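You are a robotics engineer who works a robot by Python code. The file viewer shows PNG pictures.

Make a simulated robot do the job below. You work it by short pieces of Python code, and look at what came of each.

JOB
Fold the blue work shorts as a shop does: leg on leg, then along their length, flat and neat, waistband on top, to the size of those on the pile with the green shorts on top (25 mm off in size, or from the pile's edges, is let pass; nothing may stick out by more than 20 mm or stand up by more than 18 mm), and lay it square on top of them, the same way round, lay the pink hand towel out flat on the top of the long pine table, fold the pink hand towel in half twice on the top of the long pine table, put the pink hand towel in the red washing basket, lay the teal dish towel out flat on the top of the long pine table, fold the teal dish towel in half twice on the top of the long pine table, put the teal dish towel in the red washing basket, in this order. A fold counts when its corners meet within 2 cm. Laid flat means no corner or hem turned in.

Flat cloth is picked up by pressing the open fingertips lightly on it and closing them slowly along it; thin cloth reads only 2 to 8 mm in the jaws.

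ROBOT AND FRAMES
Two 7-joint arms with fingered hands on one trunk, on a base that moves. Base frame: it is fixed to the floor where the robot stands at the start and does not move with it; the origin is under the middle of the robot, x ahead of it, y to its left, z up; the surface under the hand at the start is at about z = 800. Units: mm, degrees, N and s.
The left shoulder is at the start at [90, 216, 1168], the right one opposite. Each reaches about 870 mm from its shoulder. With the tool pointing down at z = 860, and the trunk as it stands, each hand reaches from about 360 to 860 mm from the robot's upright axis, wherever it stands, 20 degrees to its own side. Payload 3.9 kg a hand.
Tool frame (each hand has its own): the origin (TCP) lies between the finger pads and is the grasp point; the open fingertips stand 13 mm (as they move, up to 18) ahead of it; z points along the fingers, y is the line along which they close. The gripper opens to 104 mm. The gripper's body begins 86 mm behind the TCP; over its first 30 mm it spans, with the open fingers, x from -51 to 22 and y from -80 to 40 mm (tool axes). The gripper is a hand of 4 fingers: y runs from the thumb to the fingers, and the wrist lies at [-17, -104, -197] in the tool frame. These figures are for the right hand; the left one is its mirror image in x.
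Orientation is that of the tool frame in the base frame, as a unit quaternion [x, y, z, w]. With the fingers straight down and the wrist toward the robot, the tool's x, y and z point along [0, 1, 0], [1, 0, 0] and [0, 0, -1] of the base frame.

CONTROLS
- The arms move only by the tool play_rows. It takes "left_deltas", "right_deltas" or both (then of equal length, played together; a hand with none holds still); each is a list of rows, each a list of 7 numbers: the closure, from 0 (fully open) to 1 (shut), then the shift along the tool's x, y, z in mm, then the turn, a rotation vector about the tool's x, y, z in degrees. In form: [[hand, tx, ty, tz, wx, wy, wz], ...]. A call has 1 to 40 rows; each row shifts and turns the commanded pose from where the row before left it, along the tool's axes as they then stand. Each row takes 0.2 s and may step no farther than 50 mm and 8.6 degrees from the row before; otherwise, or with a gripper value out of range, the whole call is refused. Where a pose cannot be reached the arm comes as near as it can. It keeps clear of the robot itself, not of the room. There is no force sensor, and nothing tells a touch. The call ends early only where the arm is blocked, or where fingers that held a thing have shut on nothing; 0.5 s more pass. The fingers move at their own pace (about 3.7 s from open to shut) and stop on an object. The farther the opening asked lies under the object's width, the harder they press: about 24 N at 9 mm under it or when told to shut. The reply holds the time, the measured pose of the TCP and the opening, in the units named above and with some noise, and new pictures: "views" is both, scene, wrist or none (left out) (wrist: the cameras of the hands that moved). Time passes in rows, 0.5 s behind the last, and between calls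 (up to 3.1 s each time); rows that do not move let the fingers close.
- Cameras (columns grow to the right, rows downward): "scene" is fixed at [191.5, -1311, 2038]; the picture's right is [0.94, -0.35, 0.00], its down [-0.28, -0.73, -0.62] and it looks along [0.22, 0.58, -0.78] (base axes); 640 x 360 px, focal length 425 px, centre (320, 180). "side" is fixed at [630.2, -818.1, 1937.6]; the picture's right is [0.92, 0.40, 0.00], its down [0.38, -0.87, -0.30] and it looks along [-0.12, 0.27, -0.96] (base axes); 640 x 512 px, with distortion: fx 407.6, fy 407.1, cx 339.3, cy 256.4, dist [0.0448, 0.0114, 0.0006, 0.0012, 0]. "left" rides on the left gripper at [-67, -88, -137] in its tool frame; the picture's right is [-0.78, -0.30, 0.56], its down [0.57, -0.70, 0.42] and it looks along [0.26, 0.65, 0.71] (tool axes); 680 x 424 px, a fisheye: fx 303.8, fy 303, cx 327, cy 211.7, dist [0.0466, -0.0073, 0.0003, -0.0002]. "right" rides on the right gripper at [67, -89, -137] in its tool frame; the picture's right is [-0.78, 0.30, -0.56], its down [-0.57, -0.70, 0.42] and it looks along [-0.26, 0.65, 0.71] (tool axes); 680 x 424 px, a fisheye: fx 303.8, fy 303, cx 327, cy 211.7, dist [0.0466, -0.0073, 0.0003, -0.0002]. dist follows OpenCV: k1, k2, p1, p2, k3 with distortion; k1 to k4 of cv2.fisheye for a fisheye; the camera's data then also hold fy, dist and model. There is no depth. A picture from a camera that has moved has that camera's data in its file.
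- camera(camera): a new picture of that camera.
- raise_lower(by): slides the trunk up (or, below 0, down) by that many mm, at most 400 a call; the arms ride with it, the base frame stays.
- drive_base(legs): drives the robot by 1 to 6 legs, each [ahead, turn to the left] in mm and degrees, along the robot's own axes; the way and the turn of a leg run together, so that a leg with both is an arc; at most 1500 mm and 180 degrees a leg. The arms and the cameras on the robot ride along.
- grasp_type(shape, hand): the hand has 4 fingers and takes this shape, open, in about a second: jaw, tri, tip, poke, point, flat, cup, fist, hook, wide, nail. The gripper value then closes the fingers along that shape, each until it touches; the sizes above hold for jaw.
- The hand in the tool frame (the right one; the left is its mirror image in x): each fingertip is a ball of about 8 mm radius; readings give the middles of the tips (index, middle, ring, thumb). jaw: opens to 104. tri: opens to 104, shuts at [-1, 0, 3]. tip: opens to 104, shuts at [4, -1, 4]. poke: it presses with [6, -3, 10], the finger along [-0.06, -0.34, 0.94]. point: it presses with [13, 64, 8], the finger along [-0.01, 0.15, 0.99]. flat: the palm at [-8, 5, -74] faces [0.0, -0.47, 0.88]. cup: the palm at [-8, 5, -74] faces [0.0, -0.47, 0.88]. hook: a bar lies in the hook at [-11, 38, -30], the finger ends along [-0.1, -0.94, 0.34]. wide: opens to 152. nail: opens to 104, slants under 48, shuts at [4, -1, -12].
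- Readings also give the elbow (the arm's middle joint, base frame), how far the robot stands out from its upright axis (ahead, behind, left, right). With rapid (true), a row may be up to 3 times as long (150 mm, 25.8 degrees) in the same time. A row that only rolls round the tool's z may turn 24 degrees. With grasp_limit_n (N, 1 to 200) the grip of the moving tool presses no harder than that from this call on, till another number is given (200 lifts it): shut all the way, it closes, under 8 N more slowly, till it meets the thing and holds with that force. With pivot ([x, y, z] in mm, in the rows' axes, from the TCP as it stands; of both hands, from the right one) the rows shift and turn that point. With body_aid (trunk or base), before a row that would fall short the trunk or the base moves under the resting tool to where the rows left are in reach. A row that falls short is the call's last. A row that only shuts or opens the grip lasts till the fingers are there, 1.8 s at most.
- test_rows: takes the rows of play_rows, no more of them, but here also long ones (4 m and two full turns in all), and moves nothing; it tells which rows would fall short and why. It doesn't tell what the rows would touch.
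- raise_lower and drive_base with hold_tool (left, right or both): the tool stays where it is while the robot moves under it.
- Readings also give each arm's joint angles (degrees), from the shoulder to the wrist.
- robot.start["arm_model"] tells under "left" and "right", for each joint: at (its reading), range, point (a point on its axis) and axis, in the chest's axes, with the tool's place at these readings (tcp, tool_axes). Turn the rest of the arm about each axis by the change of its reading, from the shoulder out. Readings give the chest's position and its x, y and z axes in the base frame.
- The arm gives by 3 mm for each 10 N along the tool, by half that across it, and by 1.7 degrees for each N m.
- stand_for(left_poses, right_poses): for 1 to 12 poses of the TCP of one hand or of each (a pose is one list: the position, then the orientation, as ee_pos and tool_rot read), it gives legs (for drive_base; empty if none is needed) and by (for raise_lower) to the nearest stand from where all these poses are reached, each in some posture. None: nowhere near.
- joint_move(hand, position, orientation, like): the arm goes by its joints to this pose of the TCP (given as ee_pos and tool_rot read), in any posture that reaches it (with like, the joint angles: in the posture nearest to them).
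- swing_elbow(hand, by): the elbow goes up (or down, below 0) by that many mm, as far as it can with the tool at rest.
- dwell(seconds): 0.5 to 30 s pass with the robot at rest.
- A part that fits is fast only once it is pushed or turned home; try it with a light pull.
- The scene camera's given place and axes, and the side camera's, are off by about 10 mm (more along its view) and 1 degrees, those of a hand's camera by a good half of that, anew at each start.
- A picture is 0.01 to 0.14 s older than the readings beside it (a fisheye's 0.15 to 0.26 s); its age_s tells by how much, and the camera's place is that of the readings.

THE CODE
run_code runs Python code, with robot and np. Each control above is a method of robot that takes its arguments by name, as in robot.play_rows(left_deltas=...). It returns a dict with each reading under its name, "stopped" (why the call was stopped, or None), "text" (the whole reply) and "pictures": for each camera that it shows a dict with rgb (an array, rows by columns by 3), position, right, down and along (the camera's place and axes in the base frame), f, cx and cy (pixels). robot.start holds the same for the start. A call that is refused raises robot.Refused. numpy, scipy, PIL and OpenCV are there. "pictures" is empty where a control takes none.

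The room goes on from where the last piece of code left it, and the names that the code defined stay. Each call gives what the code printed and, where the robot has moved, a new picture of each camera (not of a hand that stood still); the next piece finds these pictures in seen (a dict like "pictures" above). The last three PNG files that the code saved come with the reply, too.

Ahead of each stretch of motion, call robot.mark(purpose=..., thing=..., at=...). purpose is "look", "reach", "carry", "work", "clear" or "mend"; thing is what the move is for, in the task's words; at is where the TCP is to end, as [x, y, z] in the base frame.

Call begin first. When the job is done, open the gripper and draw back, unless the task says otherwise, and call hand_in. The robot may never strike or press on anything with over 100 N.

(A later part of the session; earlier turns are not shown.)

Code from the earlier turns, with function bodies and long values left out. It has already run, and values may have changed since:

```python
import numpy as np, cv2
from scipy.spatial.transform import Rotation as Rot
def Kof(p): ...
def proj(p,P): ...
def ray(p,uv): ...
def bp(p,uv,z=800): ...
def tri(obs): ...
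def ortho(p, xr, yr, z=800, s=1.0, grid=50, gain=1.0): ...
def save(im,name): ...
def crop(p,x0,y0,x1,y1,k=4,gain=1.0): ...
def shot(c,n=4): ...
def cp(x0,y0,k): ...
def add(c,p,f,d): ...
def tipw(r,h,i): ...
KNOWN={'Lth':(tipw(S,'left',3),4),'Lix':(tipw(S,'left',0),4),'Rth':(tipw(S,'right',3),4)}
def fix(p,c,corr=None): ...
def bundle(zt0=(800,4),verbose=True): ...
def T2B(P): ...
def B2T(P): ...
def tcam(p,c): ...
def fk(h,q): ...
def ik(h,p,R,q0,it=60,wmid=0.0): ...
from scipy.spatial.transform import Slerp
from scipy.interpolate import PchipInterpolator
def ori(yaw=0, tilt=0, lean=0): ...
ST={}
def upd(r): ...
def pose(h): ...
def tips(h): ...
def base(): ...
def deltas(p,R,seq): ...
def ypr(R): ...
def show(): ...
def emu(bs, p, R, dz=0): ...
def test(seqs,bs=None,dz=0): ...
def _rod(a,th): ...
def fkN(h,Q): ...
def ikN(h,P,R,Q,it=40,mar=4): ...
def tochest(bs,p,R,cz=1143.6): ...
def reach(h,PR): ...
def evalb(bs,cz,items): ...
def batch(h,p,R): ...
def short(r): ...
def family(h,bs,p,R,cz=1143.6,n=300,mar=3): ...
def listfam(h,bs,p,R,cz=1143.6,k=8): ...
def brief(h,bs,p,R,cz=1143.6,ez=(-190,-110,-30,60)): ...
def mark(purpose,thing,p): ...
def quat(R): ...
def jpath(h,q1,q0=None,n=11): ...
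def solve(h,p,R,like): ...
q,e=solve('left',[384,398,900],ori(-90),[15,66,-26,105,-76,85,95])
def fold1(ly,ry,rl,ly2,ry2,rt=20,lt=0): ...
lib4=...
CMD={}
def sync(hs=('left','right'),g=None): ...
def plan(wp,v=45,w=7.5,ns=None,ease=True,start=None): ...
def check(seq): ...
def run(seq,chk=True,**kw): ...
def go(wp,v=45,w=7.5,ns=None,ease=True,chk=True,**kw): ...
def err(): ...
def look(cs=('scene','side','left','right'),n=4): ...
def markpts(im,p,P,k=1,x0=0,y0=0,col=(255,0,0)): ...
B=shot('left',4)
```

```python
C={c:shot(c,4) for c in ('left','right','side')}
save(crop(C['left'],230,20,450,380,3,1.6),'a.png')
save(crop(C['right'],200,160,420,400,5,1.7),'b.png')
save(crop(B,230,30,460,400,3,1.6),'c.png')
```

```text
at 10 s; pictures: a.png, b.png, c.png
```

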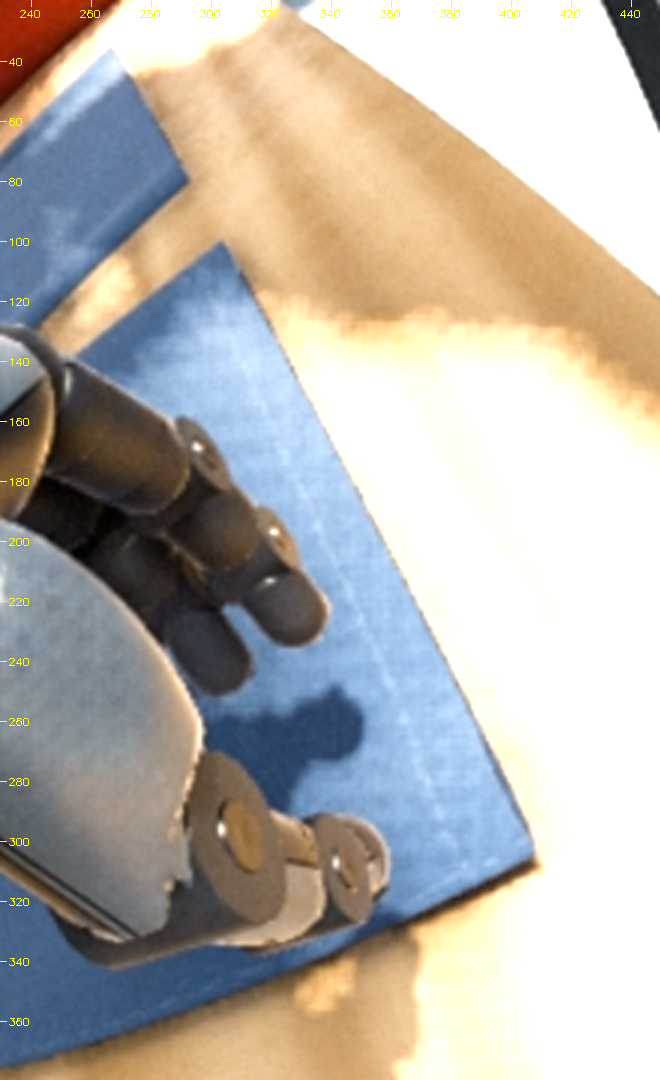

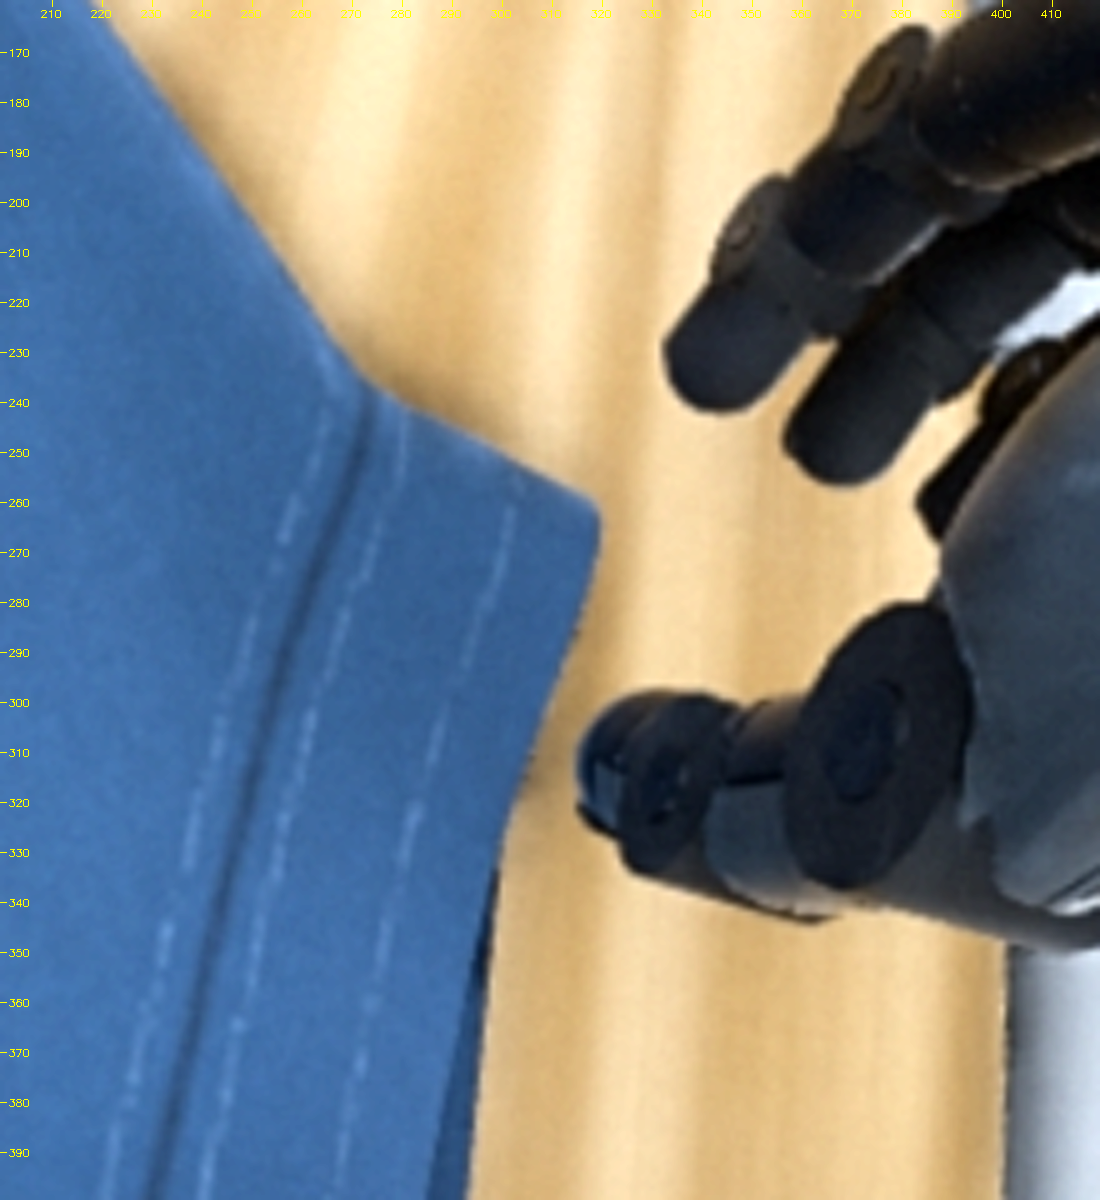

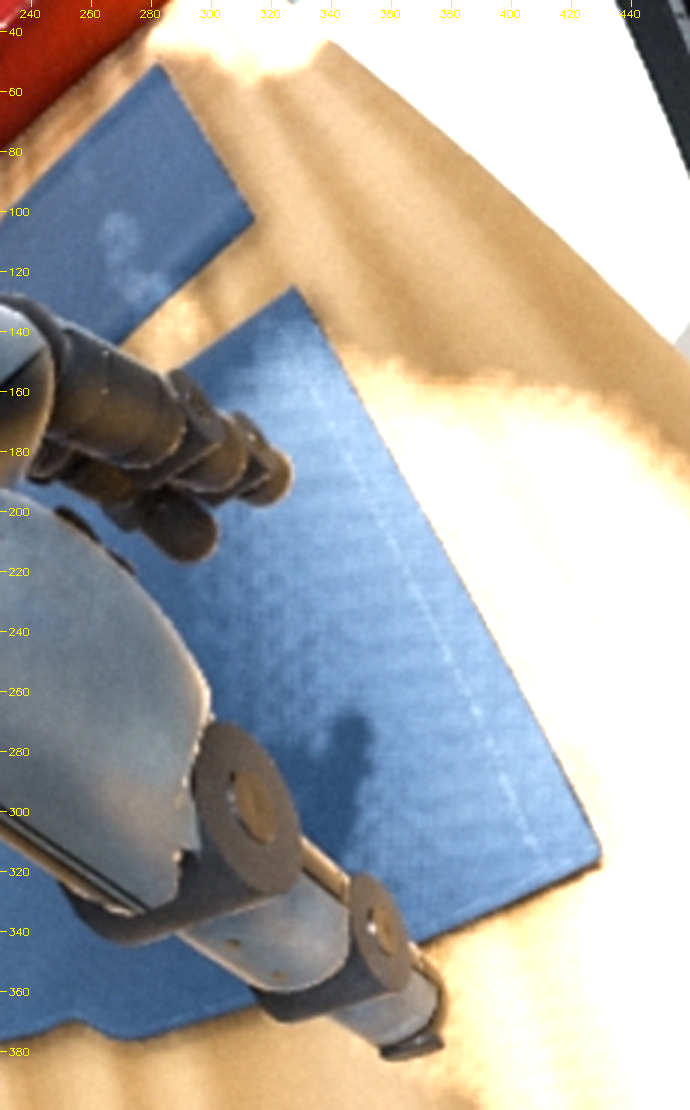

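```python
add('left',C['left'],cp(230,20,3),dict(HLo=(536,855),HLi=(224,240),HRi=(190,180),HRo=(112,48),l_ix=(291,612),l_md=(216,660)))
add('left',B,cp(230,30,3),dict(HLo=(601,855),HLi=(296,286),HRi=(256,217),HRo=(162,62)))
add('right',C['right'],cp(200,160,5),dict(WL=(599,510),BL=(370,386),r_ix=(720,358),r_md=(840,432)))
for n,h,i in [('l_ix','left',0),('l_md','left',1),('r_ix','right',0),('r_md','right',1)]: KNOWN[n]=(T2B(tips(h)[i]),1.0)
X,zt=bundle()
for n in X: print(n,B2T(X[n]))
```

```text
cost 25.793428729424402 zt 799.1107165357895
scene [3.23, 4.79, -25.08, -0.1, 0.13, 0.09]
side [6.2, -6.7, -13.96, -0.37, 0.32, 0.56]
left [-1.73, 6.15, -2.36, 0.33, 0.07, -0.58]
right [-7.0, -2.1, -2.43, -0.07, -0.62, 0.46]
BL [856.6  20.  806.6] [('side', [0.1, 0.2]), ('scene', [0.2, -0.3]), ('left', [0.9, -1.0]), ('right', [-0.7, -0.4]), ('right', [-0.3, -0.2])]
BR [ 724.5 -351.2  804. ] [('side', [0.2, 0.1]), ('scene', [0.2, -0.0]), ('left', [0.7, 0.7]), ('right', [-0.0, -0.4])]
C [553.2 -80.4 801.8] [('side', [-0.2, -0.1]), ('left', [-0.2, 0.0]), ('right', [0.4, -0.1])]
G1 [988.8 529.4 822.6] [('scene', [-0.2, -0.2]), ('side', [0.1, 0.2])]
G2 [1002.3  510.7  818.9] [('scene', [0.0, 0.0]), ('side', [-0.0, -0.0])]
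HLi [384.5  17.7 800.2] [('side', [-0.3, -0.4]), ('left', [0.1, -0.0]), ('left', [-0.7, 0.2])]
HLo [481.6 283.2 804. ] [('side', [0.4, 0.4]), ('scene', [0.0, 0.1]), ('left', [0.4, -0.1]), ('left', [-0.2, 0.0])]
HRi [360.1 -48.5 801.1] [('side', [-0.0, -0.0]), ('scene', [-0.2, -0.1]), ('left', [0.1, -0.6]), ('left', [-0.5, 0.7])]
HRo [ 265.4 -314.5  803.1] [('scene', [-0.6, 0.6]), ('right', [-0.4, -0.3]), ('left', [0.1, -0.3]), ('left', [-1.3, 1.6])]
J [ 771.3 -157.4  802.2] [('side', [-0.0, 0.1]), ('scene', [-0.6, -0.1]), ('left', [-0.6, -0.1]), ('right', [0.7, 0.4])]
K1 [1006.   498.   803.1] [('scene', [0.1, 0.1]), ('side', [-0.0, -0.1])]
Lix [ 679.9  -32.7 1153.7] [('side', [-0.1, -0.1]), ('scene', [0.2, 0.2])]
Lth [ 559.1  -21.4 1155.3] [('side', [0.0, -0.1]), ('scene', [0.2, 0.2])]
PK [ 566.7 -421.2  799.9] [('side', [0.0, 0.2]), ('scene', [-0.1, -0.6]), ('left', [-0.3, 0.4]), ('right', [0.4, 0.5])]
Rth [ 352.7 -440.3 1098.4] [('scene', [0.1, 0.0])]
WL [892.1   1.1 814.8] [('side', [-0.3, -0.1]), ('scene', [0.4, 0.1]), ('left', [1.0, -1.3]), ('right', [-0.4, -0.1]), ('right', [-0.1, -0.5])]
WR [ 761.8 -365.   805.7] [('side', [0.3, -0.3]), ('scene', [0.2, 0.0]), ('left', [0.4, -0.2]), ('right', [-0.3, 0.7])]
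l_ix [476.4 221.  840.5] [('left', [-0.3, 0.0])]
l_md [495.1 214.3 841.6] [('left', [0.1, 0.2])]
r_ix [873.5  12.1 854.3] [('right', [0.1, 0.4])]
r_md [889.9   1.7 859.9] [('right', [0.1, 0.2])]
BL [800.8 304.8 806.6]
BR [800.2 -89.2 804. ]
C [548.3 108.9 801.8]
G1 [755.3 829.1 822.6]
G2 [774.3 816.  818.9]
HLi [356.6 145.  800.2]
HLo [359.4 427.7 804. ]
HRi [355.7  74.5 801.1]
HRo [ 355.2 -207.9  803.1]
J [779.6 109.  802.2]
K1 [782.1 805.3 803.1]
Lix [ 651.8  196.1 1153.7]
Lth [ 534.2  166.5 1155.3]
PK [ 674.8 -207.9  799.9]
Rth [ 479.5 -297.3 1098.4]
WL [840.6 298.8 814.8]
WR [839.9 -89.8 805.7]
l_ix [375.3 367.4 840.5]
l_md [395.2 367.3 841.6]
r_ix [819.4 303.  854.3]
r_md [838.2 298.7 859.9]
at 10 s; pictures: none, as the robot has not moved
```

```python
mark('reach','blue work shorts',[382,398,813])
RR=ori(74,3.5,-16)
r=go({'left':[([381,398,822],ori(-90),0.58),([381,398,813],ori(-90),0.58)],
      'right':[([817,277,826],RR,0.58),([817,277,815.5],RR,0.58)]},ns=[3,3])
err()
```

```text
left cmd [381. 398. 813.] g 0.58 err [-0.2  0.2  0.3] rot [-0.2  0.3  0.3] gap 43.8 
    tipsT [[372.0, 368.3, 809.0], [391.7, 368.9, 809.4], [412.8, 368.0, 814.0], [380.7, 429.3, 810.2]] 
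    tool [[-8.7, 29.9, 4.4], [11.0, 29.2, 4.0], [32.1, 30.0, -0.5], [-0.3, -31.1, 3.0]]
right cmd [817.  277.  815.5] g 0.58 err [-0.   0.   1.2] rot [ 0.3 -0.2  0.2] gap 43.2 
    tipsT [[816.5, 307.7, 812.0], [836.5, 302.1, 816.9], [854.6, 297.4, 827.2], [810.8, 246.5, 812.8]] 
    tool [[10.0, 29.2, 3.7], [-11.3, 29.3, 4.8], [-32.1, 30.1, 0.1], [-1.4, -31.2, 2.7]]
at 12 s; pictures: scene, right, left, side
```

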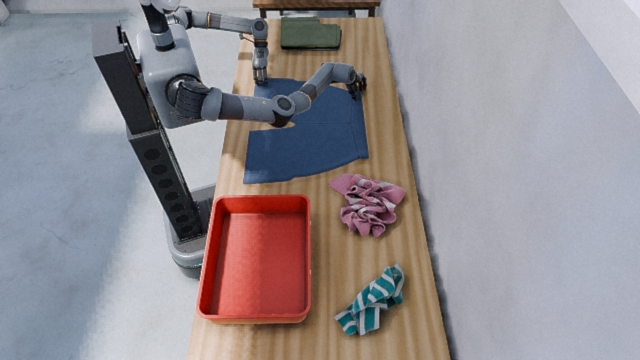

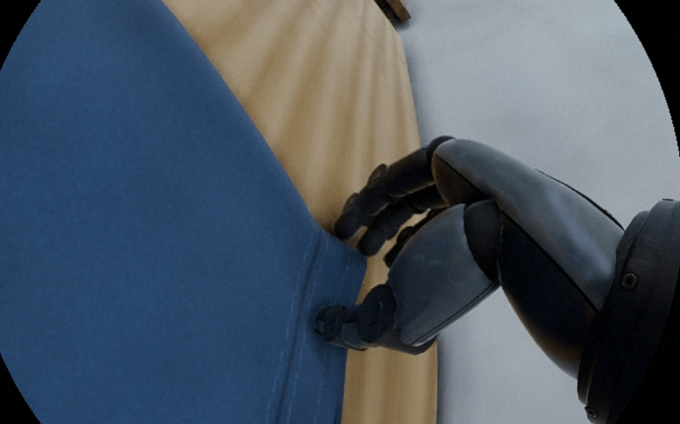

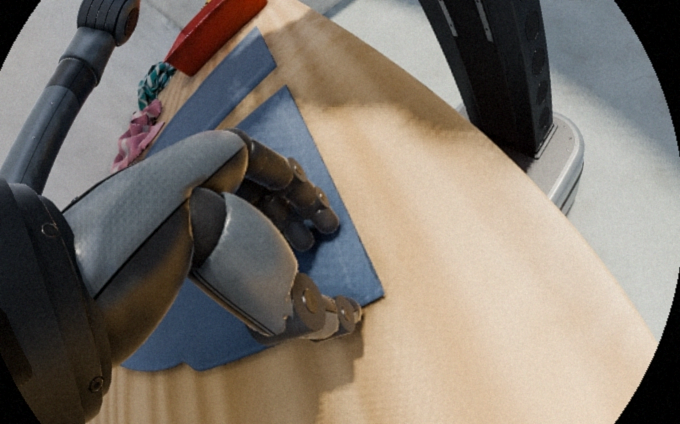

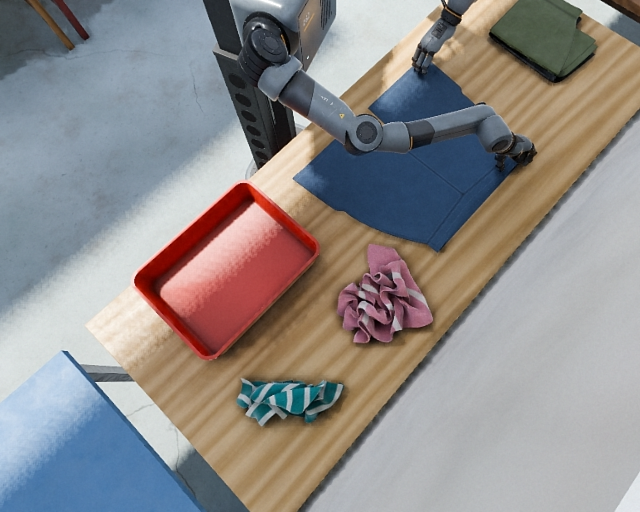

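```python
r=go({'left':[([381,398,810],ori(-90),0.58)],'right':[([817,277,812.5],RR,0.58)]},ns=[2],chk=False)
err()
D={c:shot(c,3) for c in ('left','right')}
save(np.hstack([crop(D['left'],250,170,420,370,4,1.6),crop(D['right'],260,170,430,370,4,1.9)]),'a.png')
```

```text
left cmd [381. 398. 810.] g 0.58 err [-0.7 -0.1  2.2] rot [-0.2  0.3  0.2] gap 43.8 
    tipsT [[371.4, 369.2, 808.6], [391.2, 368.6, 808.3], [412.3, 367.8, 812.9], [380.1, 429.0, 809.1]] 
    tool [[-8.8, 28.7, 3.7], [11.0, 29.2, 4.0], [32.1, 30.0, -0.5], [-0.3, -31.1, 3.0]]
right cmd [817.  277.  812.5] g 0.58 err [-0.2 -0.4  4. ] rot [ 0.2 -0.2  0.1] gap 42.6 
    tipsT [[816.3, 307.3, 811.8], [836.3, 301.7, 816.7], [854.3, 297.0, 827.0], [811.0, 246.6, 812.0]] 
    tool [[10.0, 29.2, 3.7], [-11.3, 29.3, 4.8], [-32.1, 30.1, 0.1], [-1.4, -30.7, 3.3]]
at 12 s; pictures: scene, side, a.png
```

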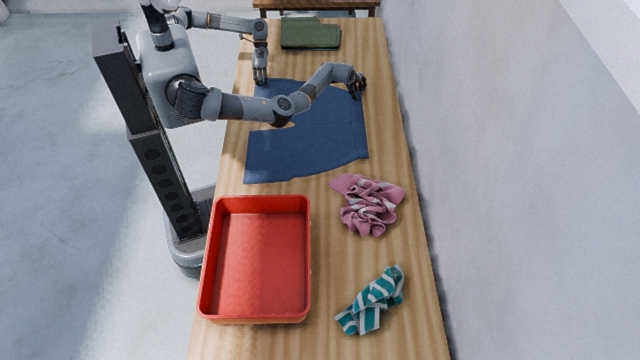

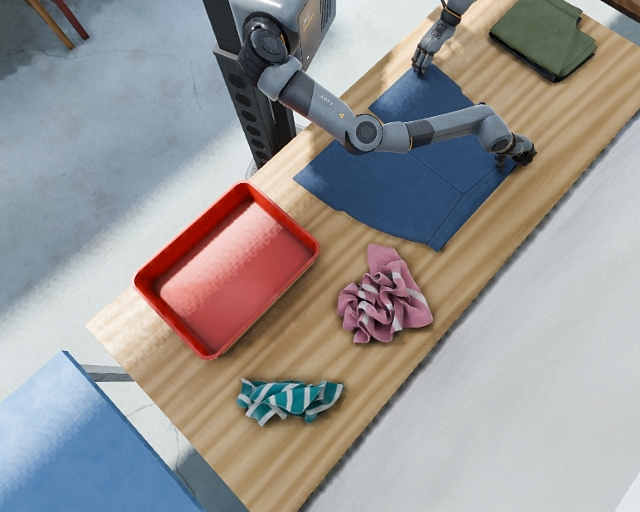

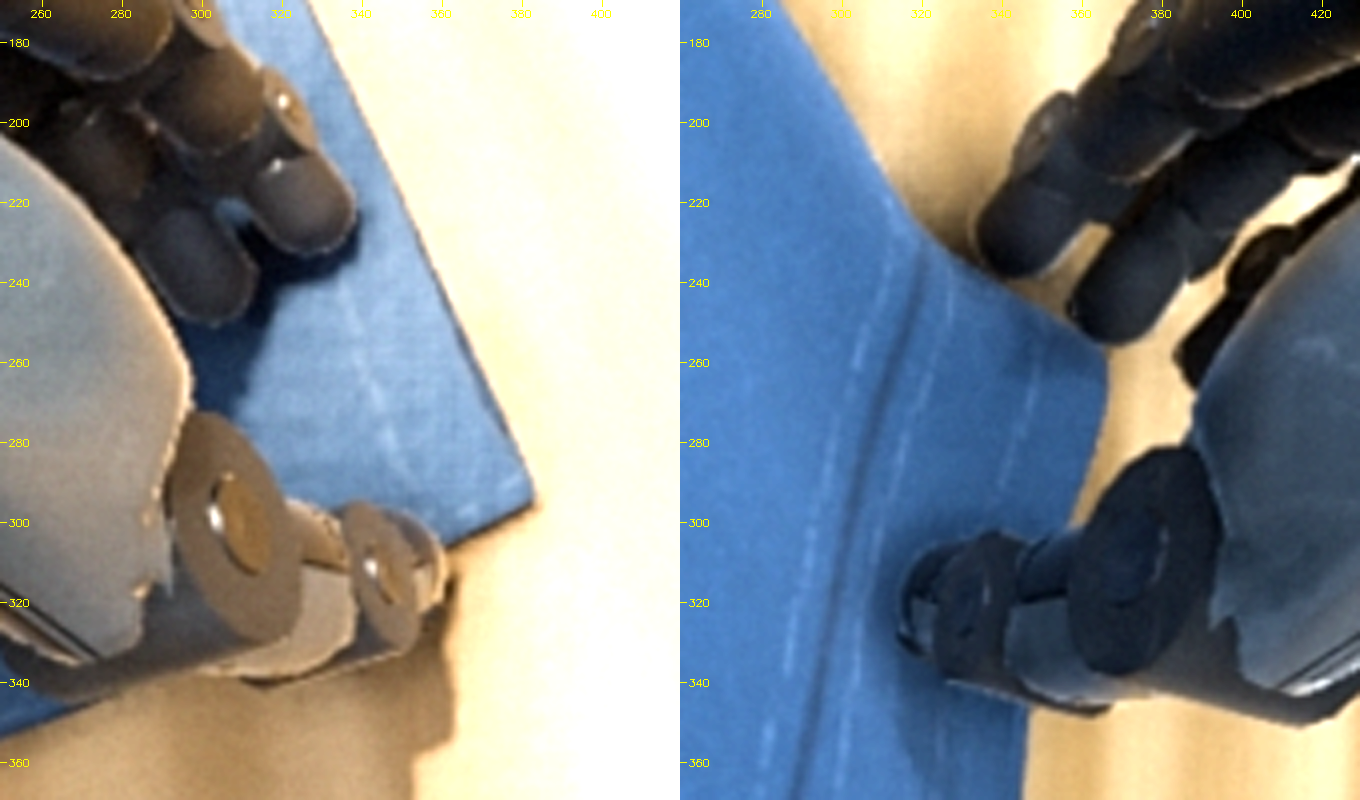

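```python
def pinch_seq(spec,n=10,hold=3):
    # spec: hand -> (horizontal shift along tool y, dz)
    seq={}
    for h,(sh,dz) in spec.items():
        p,R,g=CMD[h]; d=R[:,1].copy(); d[2]=0; d/=np.linalg.norm(d); s=[]
        for i in range(1,n+1):
            f=i/n; s.append((p+d*sh*min(1,f/0.85)+[0,0,dz*min(1,2*f)],R,g+(1-g)*f))
        seq[h]=s+[s[-1]]*hold
    return seq
mark('reach','blue work shorts',[381,381,812])
r=run(pinch_seq({'left':(17,0),'right':(-17,1.5)}),chk=False)
err()
def hands(n=3,k=4,g=(1.6,1.8)):
    D={c:shot(c,n) for c in ('left','right')}
    save(np.hstack([crop(D['left'],240,160,420,370,k,g[0]),crop(D['right'],250,160,430,370,k,g[1])]),'h.png'); return D
D=hands()
```

```text
left cmd [381. 381. 810.] g 1.00 err [-0.4 -0.   2.4] rot [-0.2  0.2  0.3] gap 8.4 
    tipsT [[372.4, 368.8, 808.5], [391.4, 369.1, 809.3], [410.1, 373.9, 811.8], [378.4, 383.9, 812.5]] 
    tool [[-8.1, 12.2, 3.9], [10.9, 11.8, 3.2], [29.6, 6.9, 0.7], [-2.2, -2.9, -0.1]]
right cmd [812.6 260.6 814. ] g 1.00 err [-1.   0.8  1.5] rot [-0.2 -0.1  0.3] gap 8.7 
    tipsT [[807.9, 276.3, 810.5], [826.1, 270.2, 815.7], [841.8, 260.1, 824.5], [809.7, 257.6, 814.7]] 
    tool [[8.8, 13.0, 3.5], [-11.1, 12.3, 3.8], [-30.7, 7.3, 0.0], [0.9, -4.2, 0.3]]
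at 15 s; pictures: scene, right, left, side, h.png
```

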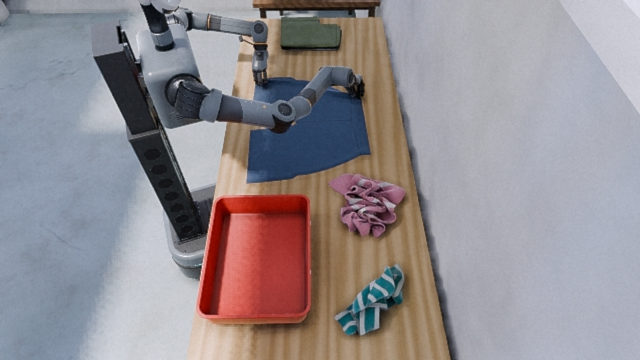

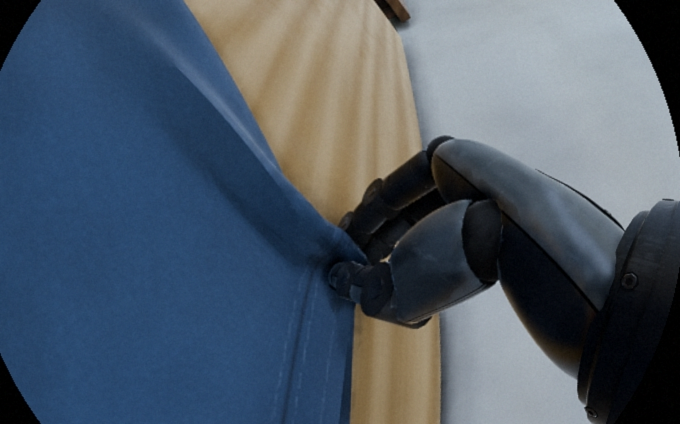

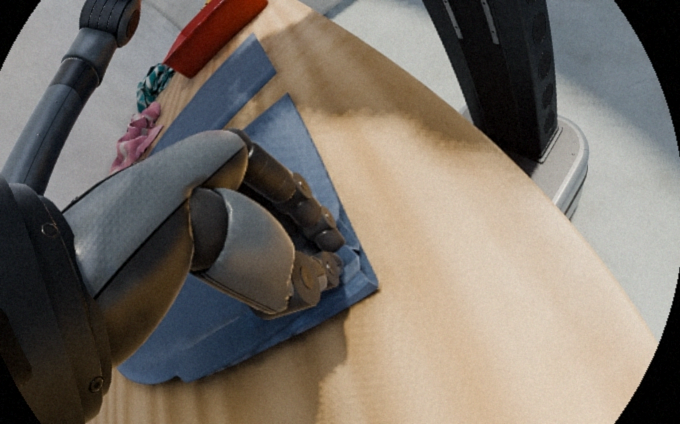

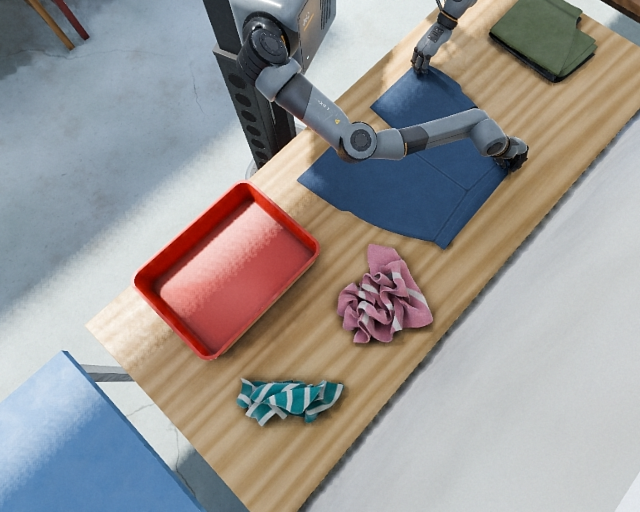

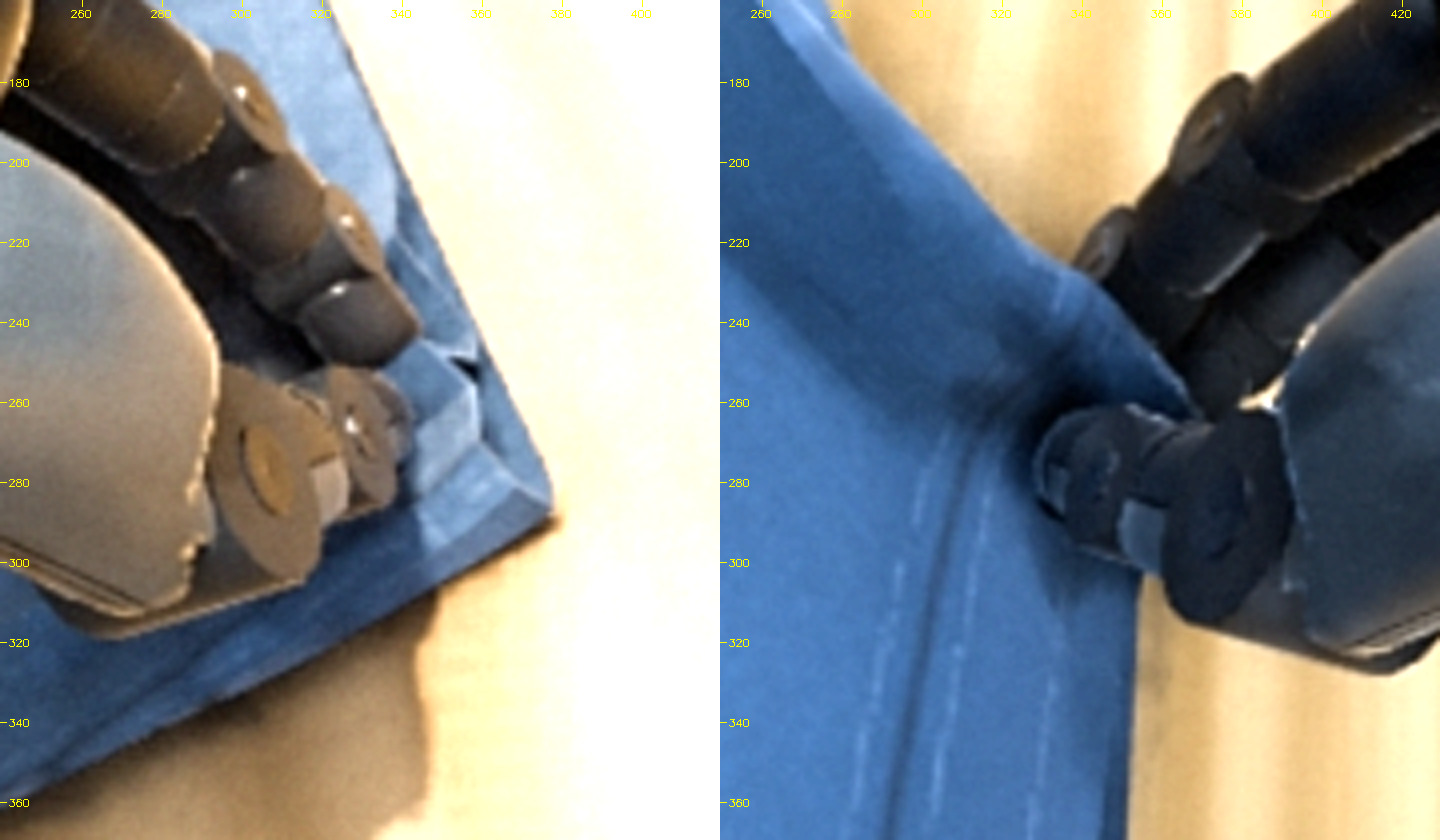

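```python
V=look()
print('corner',bp(V['left'],cp(240,160,4)(552,508),803))
save(ortho(V['side'],(300,900),(-300,500),z=803,s=1.6,grid=50),'a.png')
save(ortho(V['left'],(320,620),(250,480),z=803,s=4,grid=25,gain=1.5),'b.png')
save(crop(V['left'],280,190,400,330,8,1.3),'c.png')
```

```text
corner [[359.8 406.9 803. ]]
at 15 s; pictures: a.png, b.png, c.png
```

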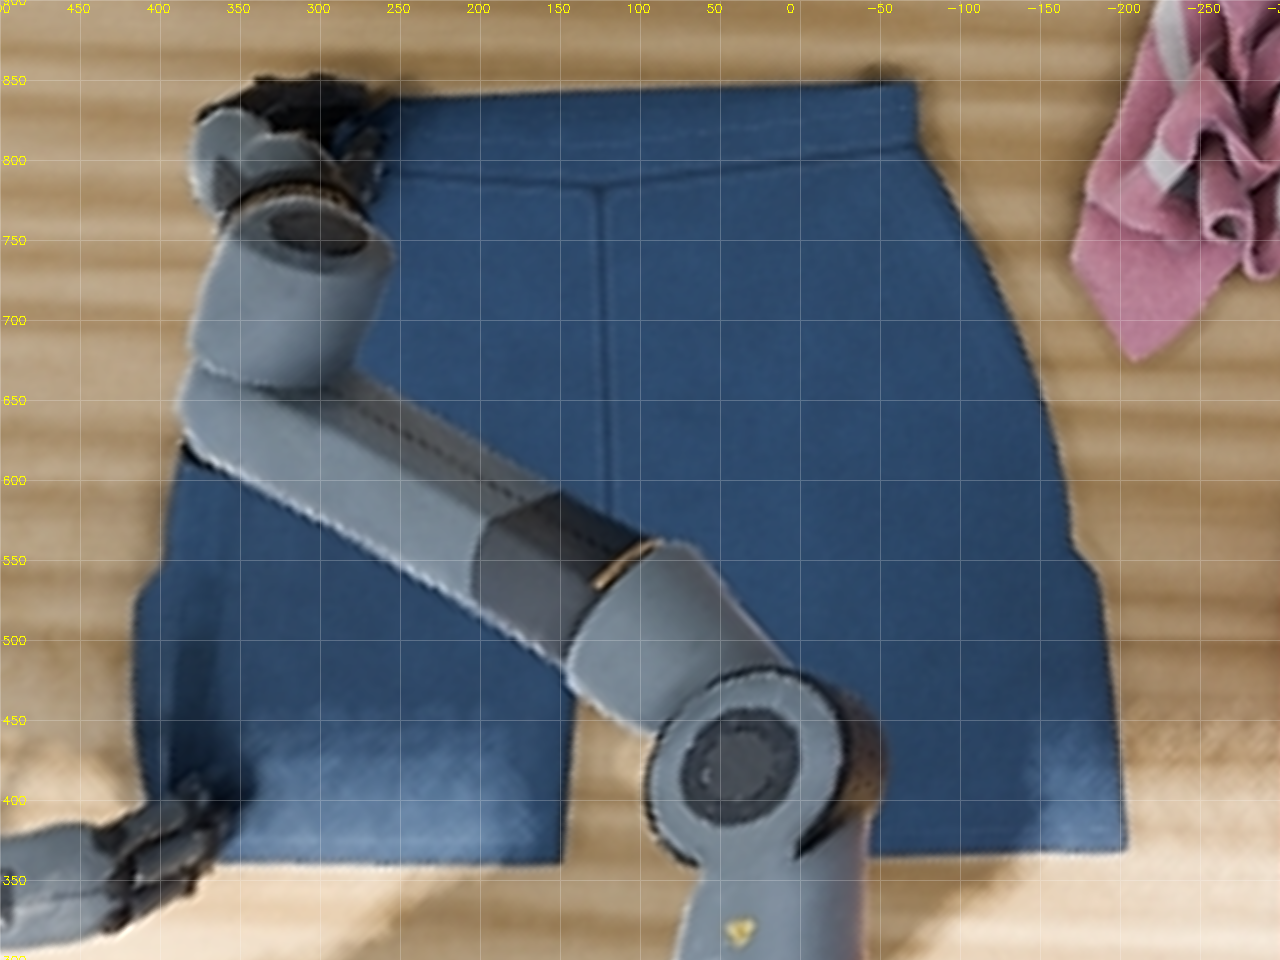

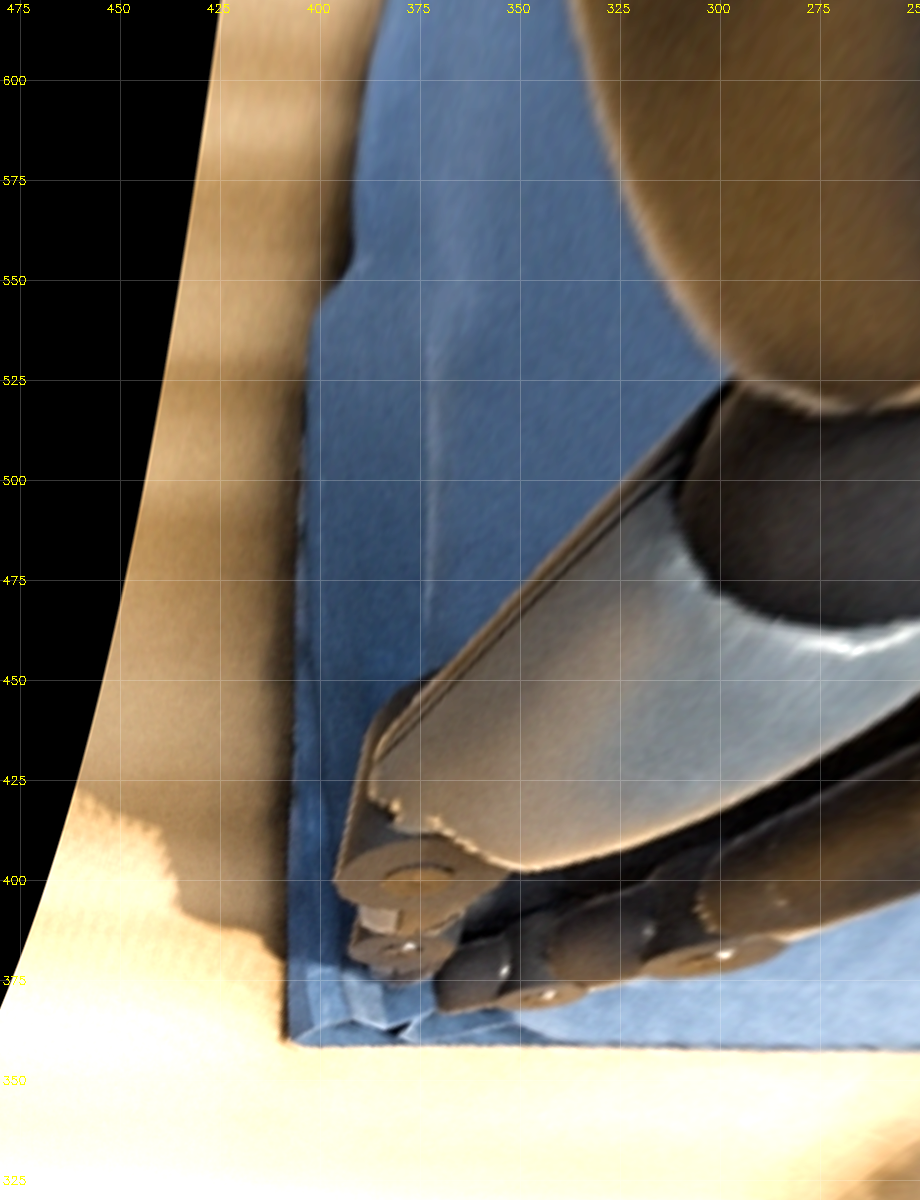

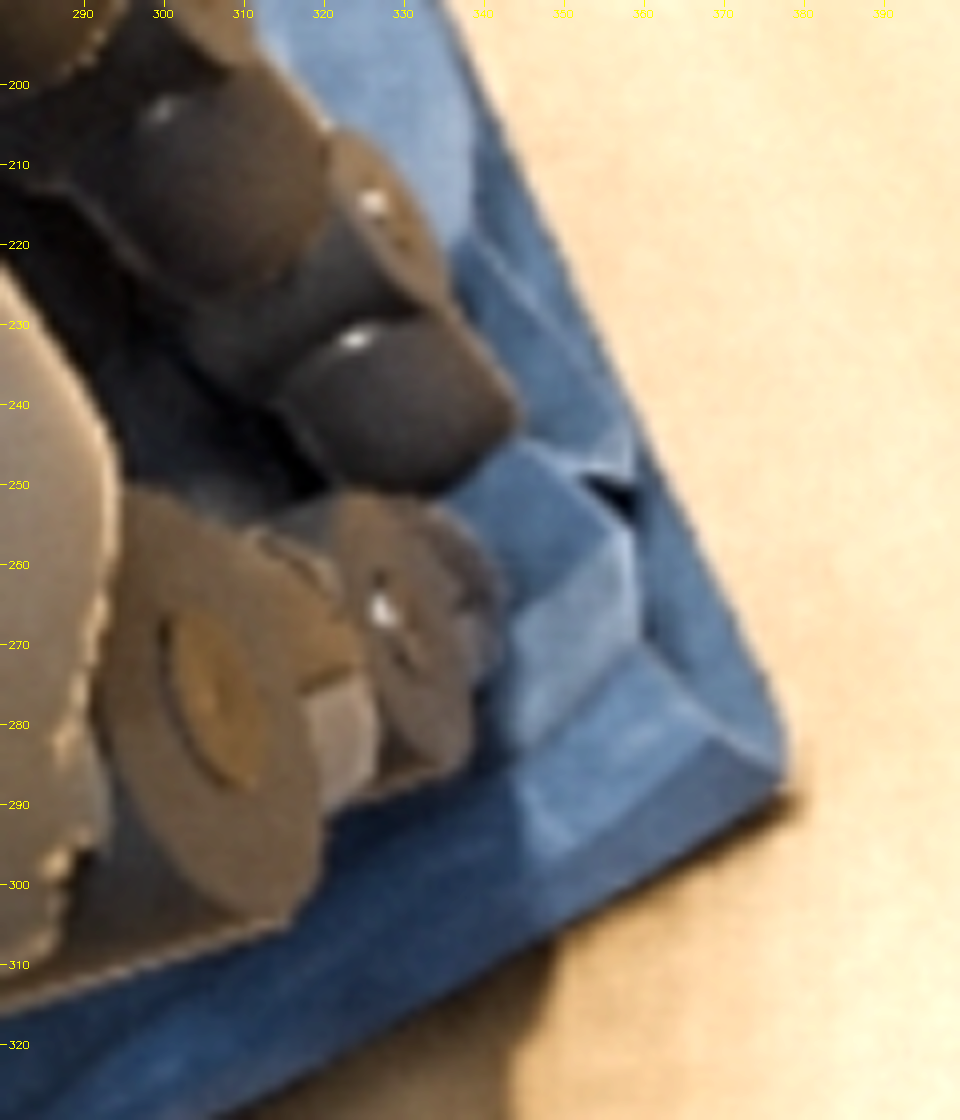

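```python
mark('mend','blue work shorts',[381,404,813])
p,R,g=CMD['left']; s=[]
for i in range(1,10):
    f=i/9; s.append((p+[0,17*min(1,f/0.9),0.5],R,1-0.42*f))
s+=[s[-1]]
s+=[(np.array([381,400,818.]),ori(-90,2),0.55),(np.array([381,404,821.]),ori(-90,3.5),0.5),(np.array([381,404,819.]),ori(-90,3.5),0.5)]
r=run({'left':s},chk=False); err()
V=look(('left','side'))
save(ortho(V['left'],(320,620),(250,480),z=803,s=4,grid=25,gain=1.5),'b.png')
save(crop(V['left'],260,190,420,370,6,1.3),'c.png')
```

```text
left cmd [381. 404. 819.] g 0.50 err [-0.9 -0.3 -0.1] rot [-0.1  0.2 -0. ] gap 52.2 
    tipsT [[370.3, 368.8, 817.1], [391.7, 369.9, 817.1], [412.8, 369.6, 820.3], [379.6, 438.5, 813.3]] 
    tool [[-9.9, 34.8, 4.0], [11.5, 33.7, 3.9], [32.7, 34.2, 0.8], [-0.5, -35.0, 3.4]]
right cmd [812.6 260.6 814. ] g 1.00 err [-0.9  0.6  1.5] rot [-0.1 -0.1  0.3] gap 8.7 
    tipsT [[808.0, 276.1, 810.5], [826.2, 270.0, 815.7], [841.9, 260.0, 824.5], [809.8, 257.4, 814.7]] 
    tool [[8.8, 13.0, 3.5], [-11.1, 12.3, 3.8], [-30.7, 7.3, 0.0], [0.9, -4.2, 0.3]]
at 18 s; pictures: scene, left, side, b.png, c.png
```

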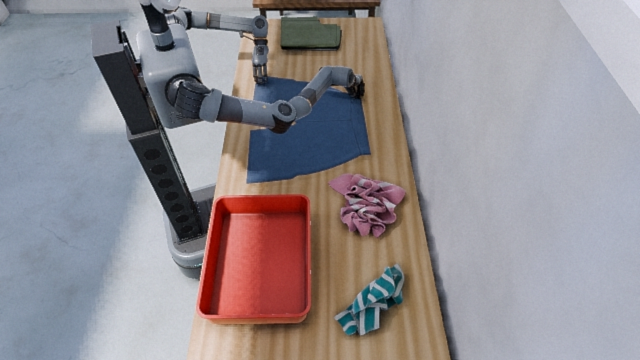

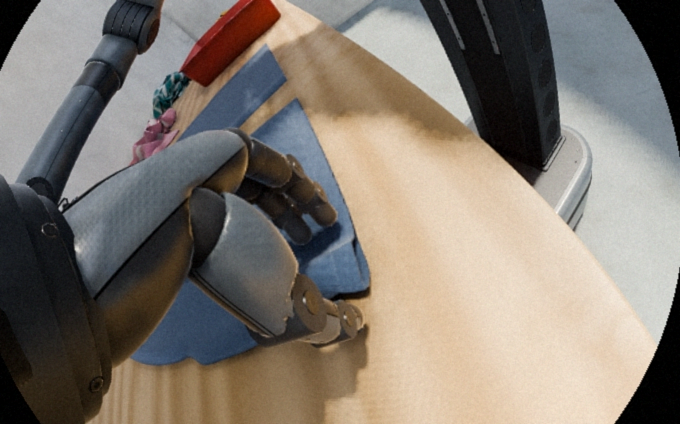

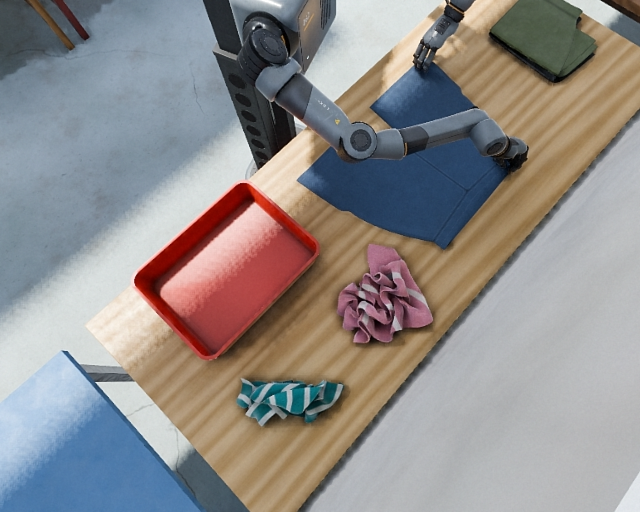

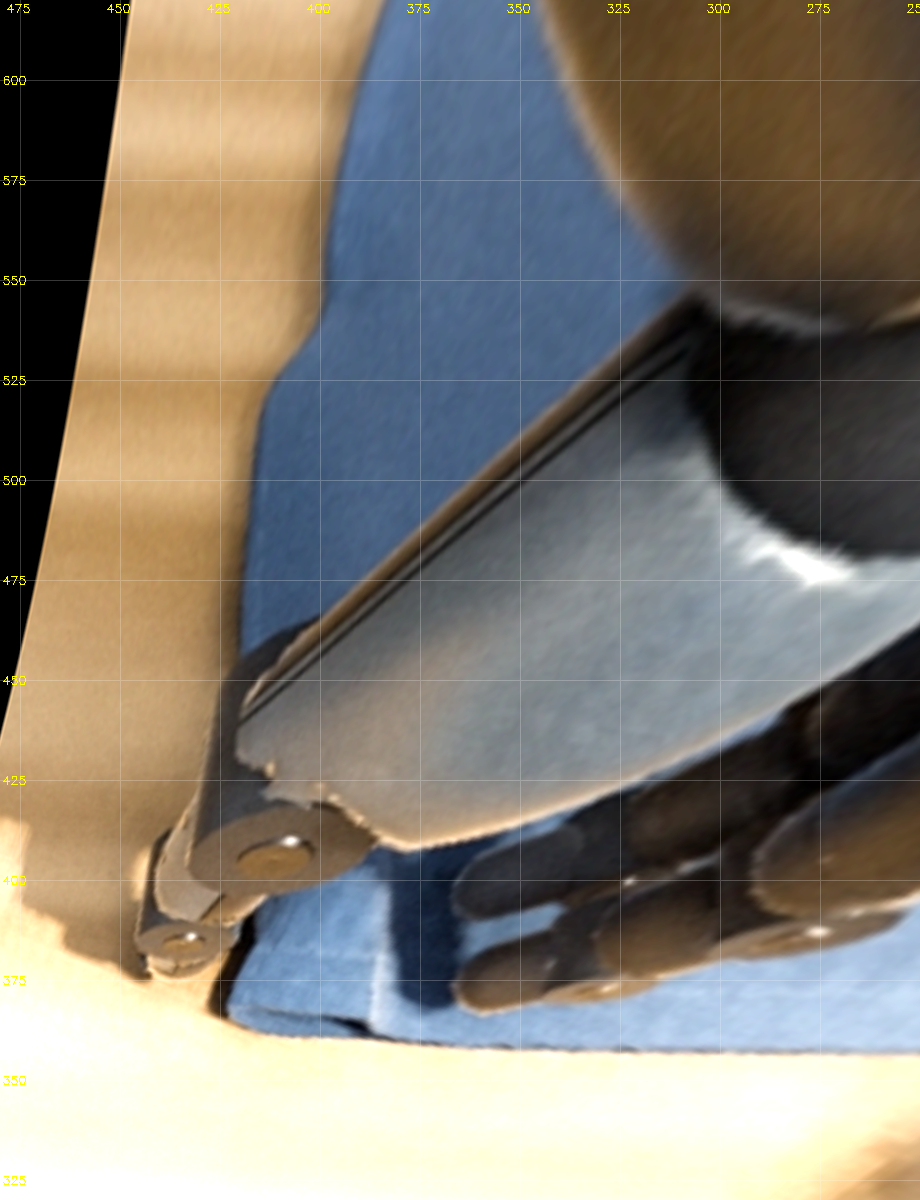

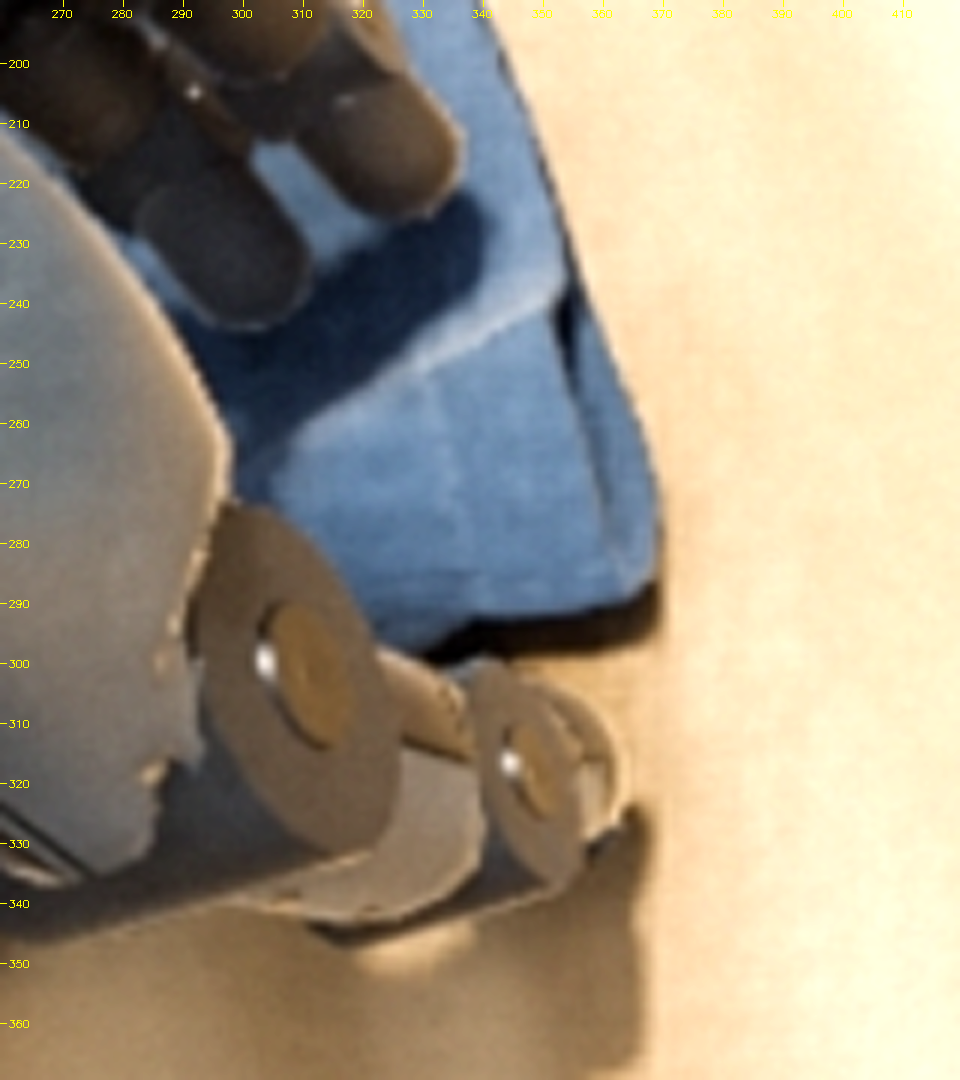

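```python
mark('reach','blue work shorts',[381,384,812])
s=[(np.array([381,404,814.]),ori(-90,2.5),0.5),(np.array([381,404,810.3]),ori(-90,2.5),0.5),(np.array([381,404,810.3]),ori(-90,2.5),0.5)]
n=12
for i in range(1,n+1):
    f=i/n; s.append((np.array([381,404-21*min(1,f/0.85),810.2]),ori(-90,2.5+4.5*f),0.5+0.5*f))
s+=[s[-1]]*2
r=run({'left':s},chk=False); err()
V=look(('left','side'))
save(crop(V['left'],240,170,420,370,5,1.4),'c.png')
```

```text
left cmd [381.  383.  810.2] g 1.00 err [-0.8 -0.2  1.5] rot [ 0.  0. -0.] gap 6.1 
    tipsT [[372.7, 370.9, 808.8], [391.3, 373.6, 810.7], [410.7, 376.6, 812.2], [379.2, 384.7, 812.3]] 
    tool [[-7.5, 11.4, 4.3], [11.1, 9.0, 2.1], [30.5, 6.2, 0.3], [-1.0, -1.8, -0.8]]
right cmd [812.6 260.6 814. ] g 1.00 err [-0.9  0.5  1.5] rot [-0.2 -0.1  0.3] gap 8.7 
    tipsT [[808.0, 276.0, 810.5], [826.2, 269.9, 815.7], [841.9, 259.9, 824.5], [809.8, 257.3, 814.7]] 
    tool [[8.8, 13.0, 3.5], [-11.1, 12.3, 3.8], [-30.7, 7.3, 0.0], [0.9, -4.2, 0.3]]
at 22 s; pictures: scene, left, side, c.png
```

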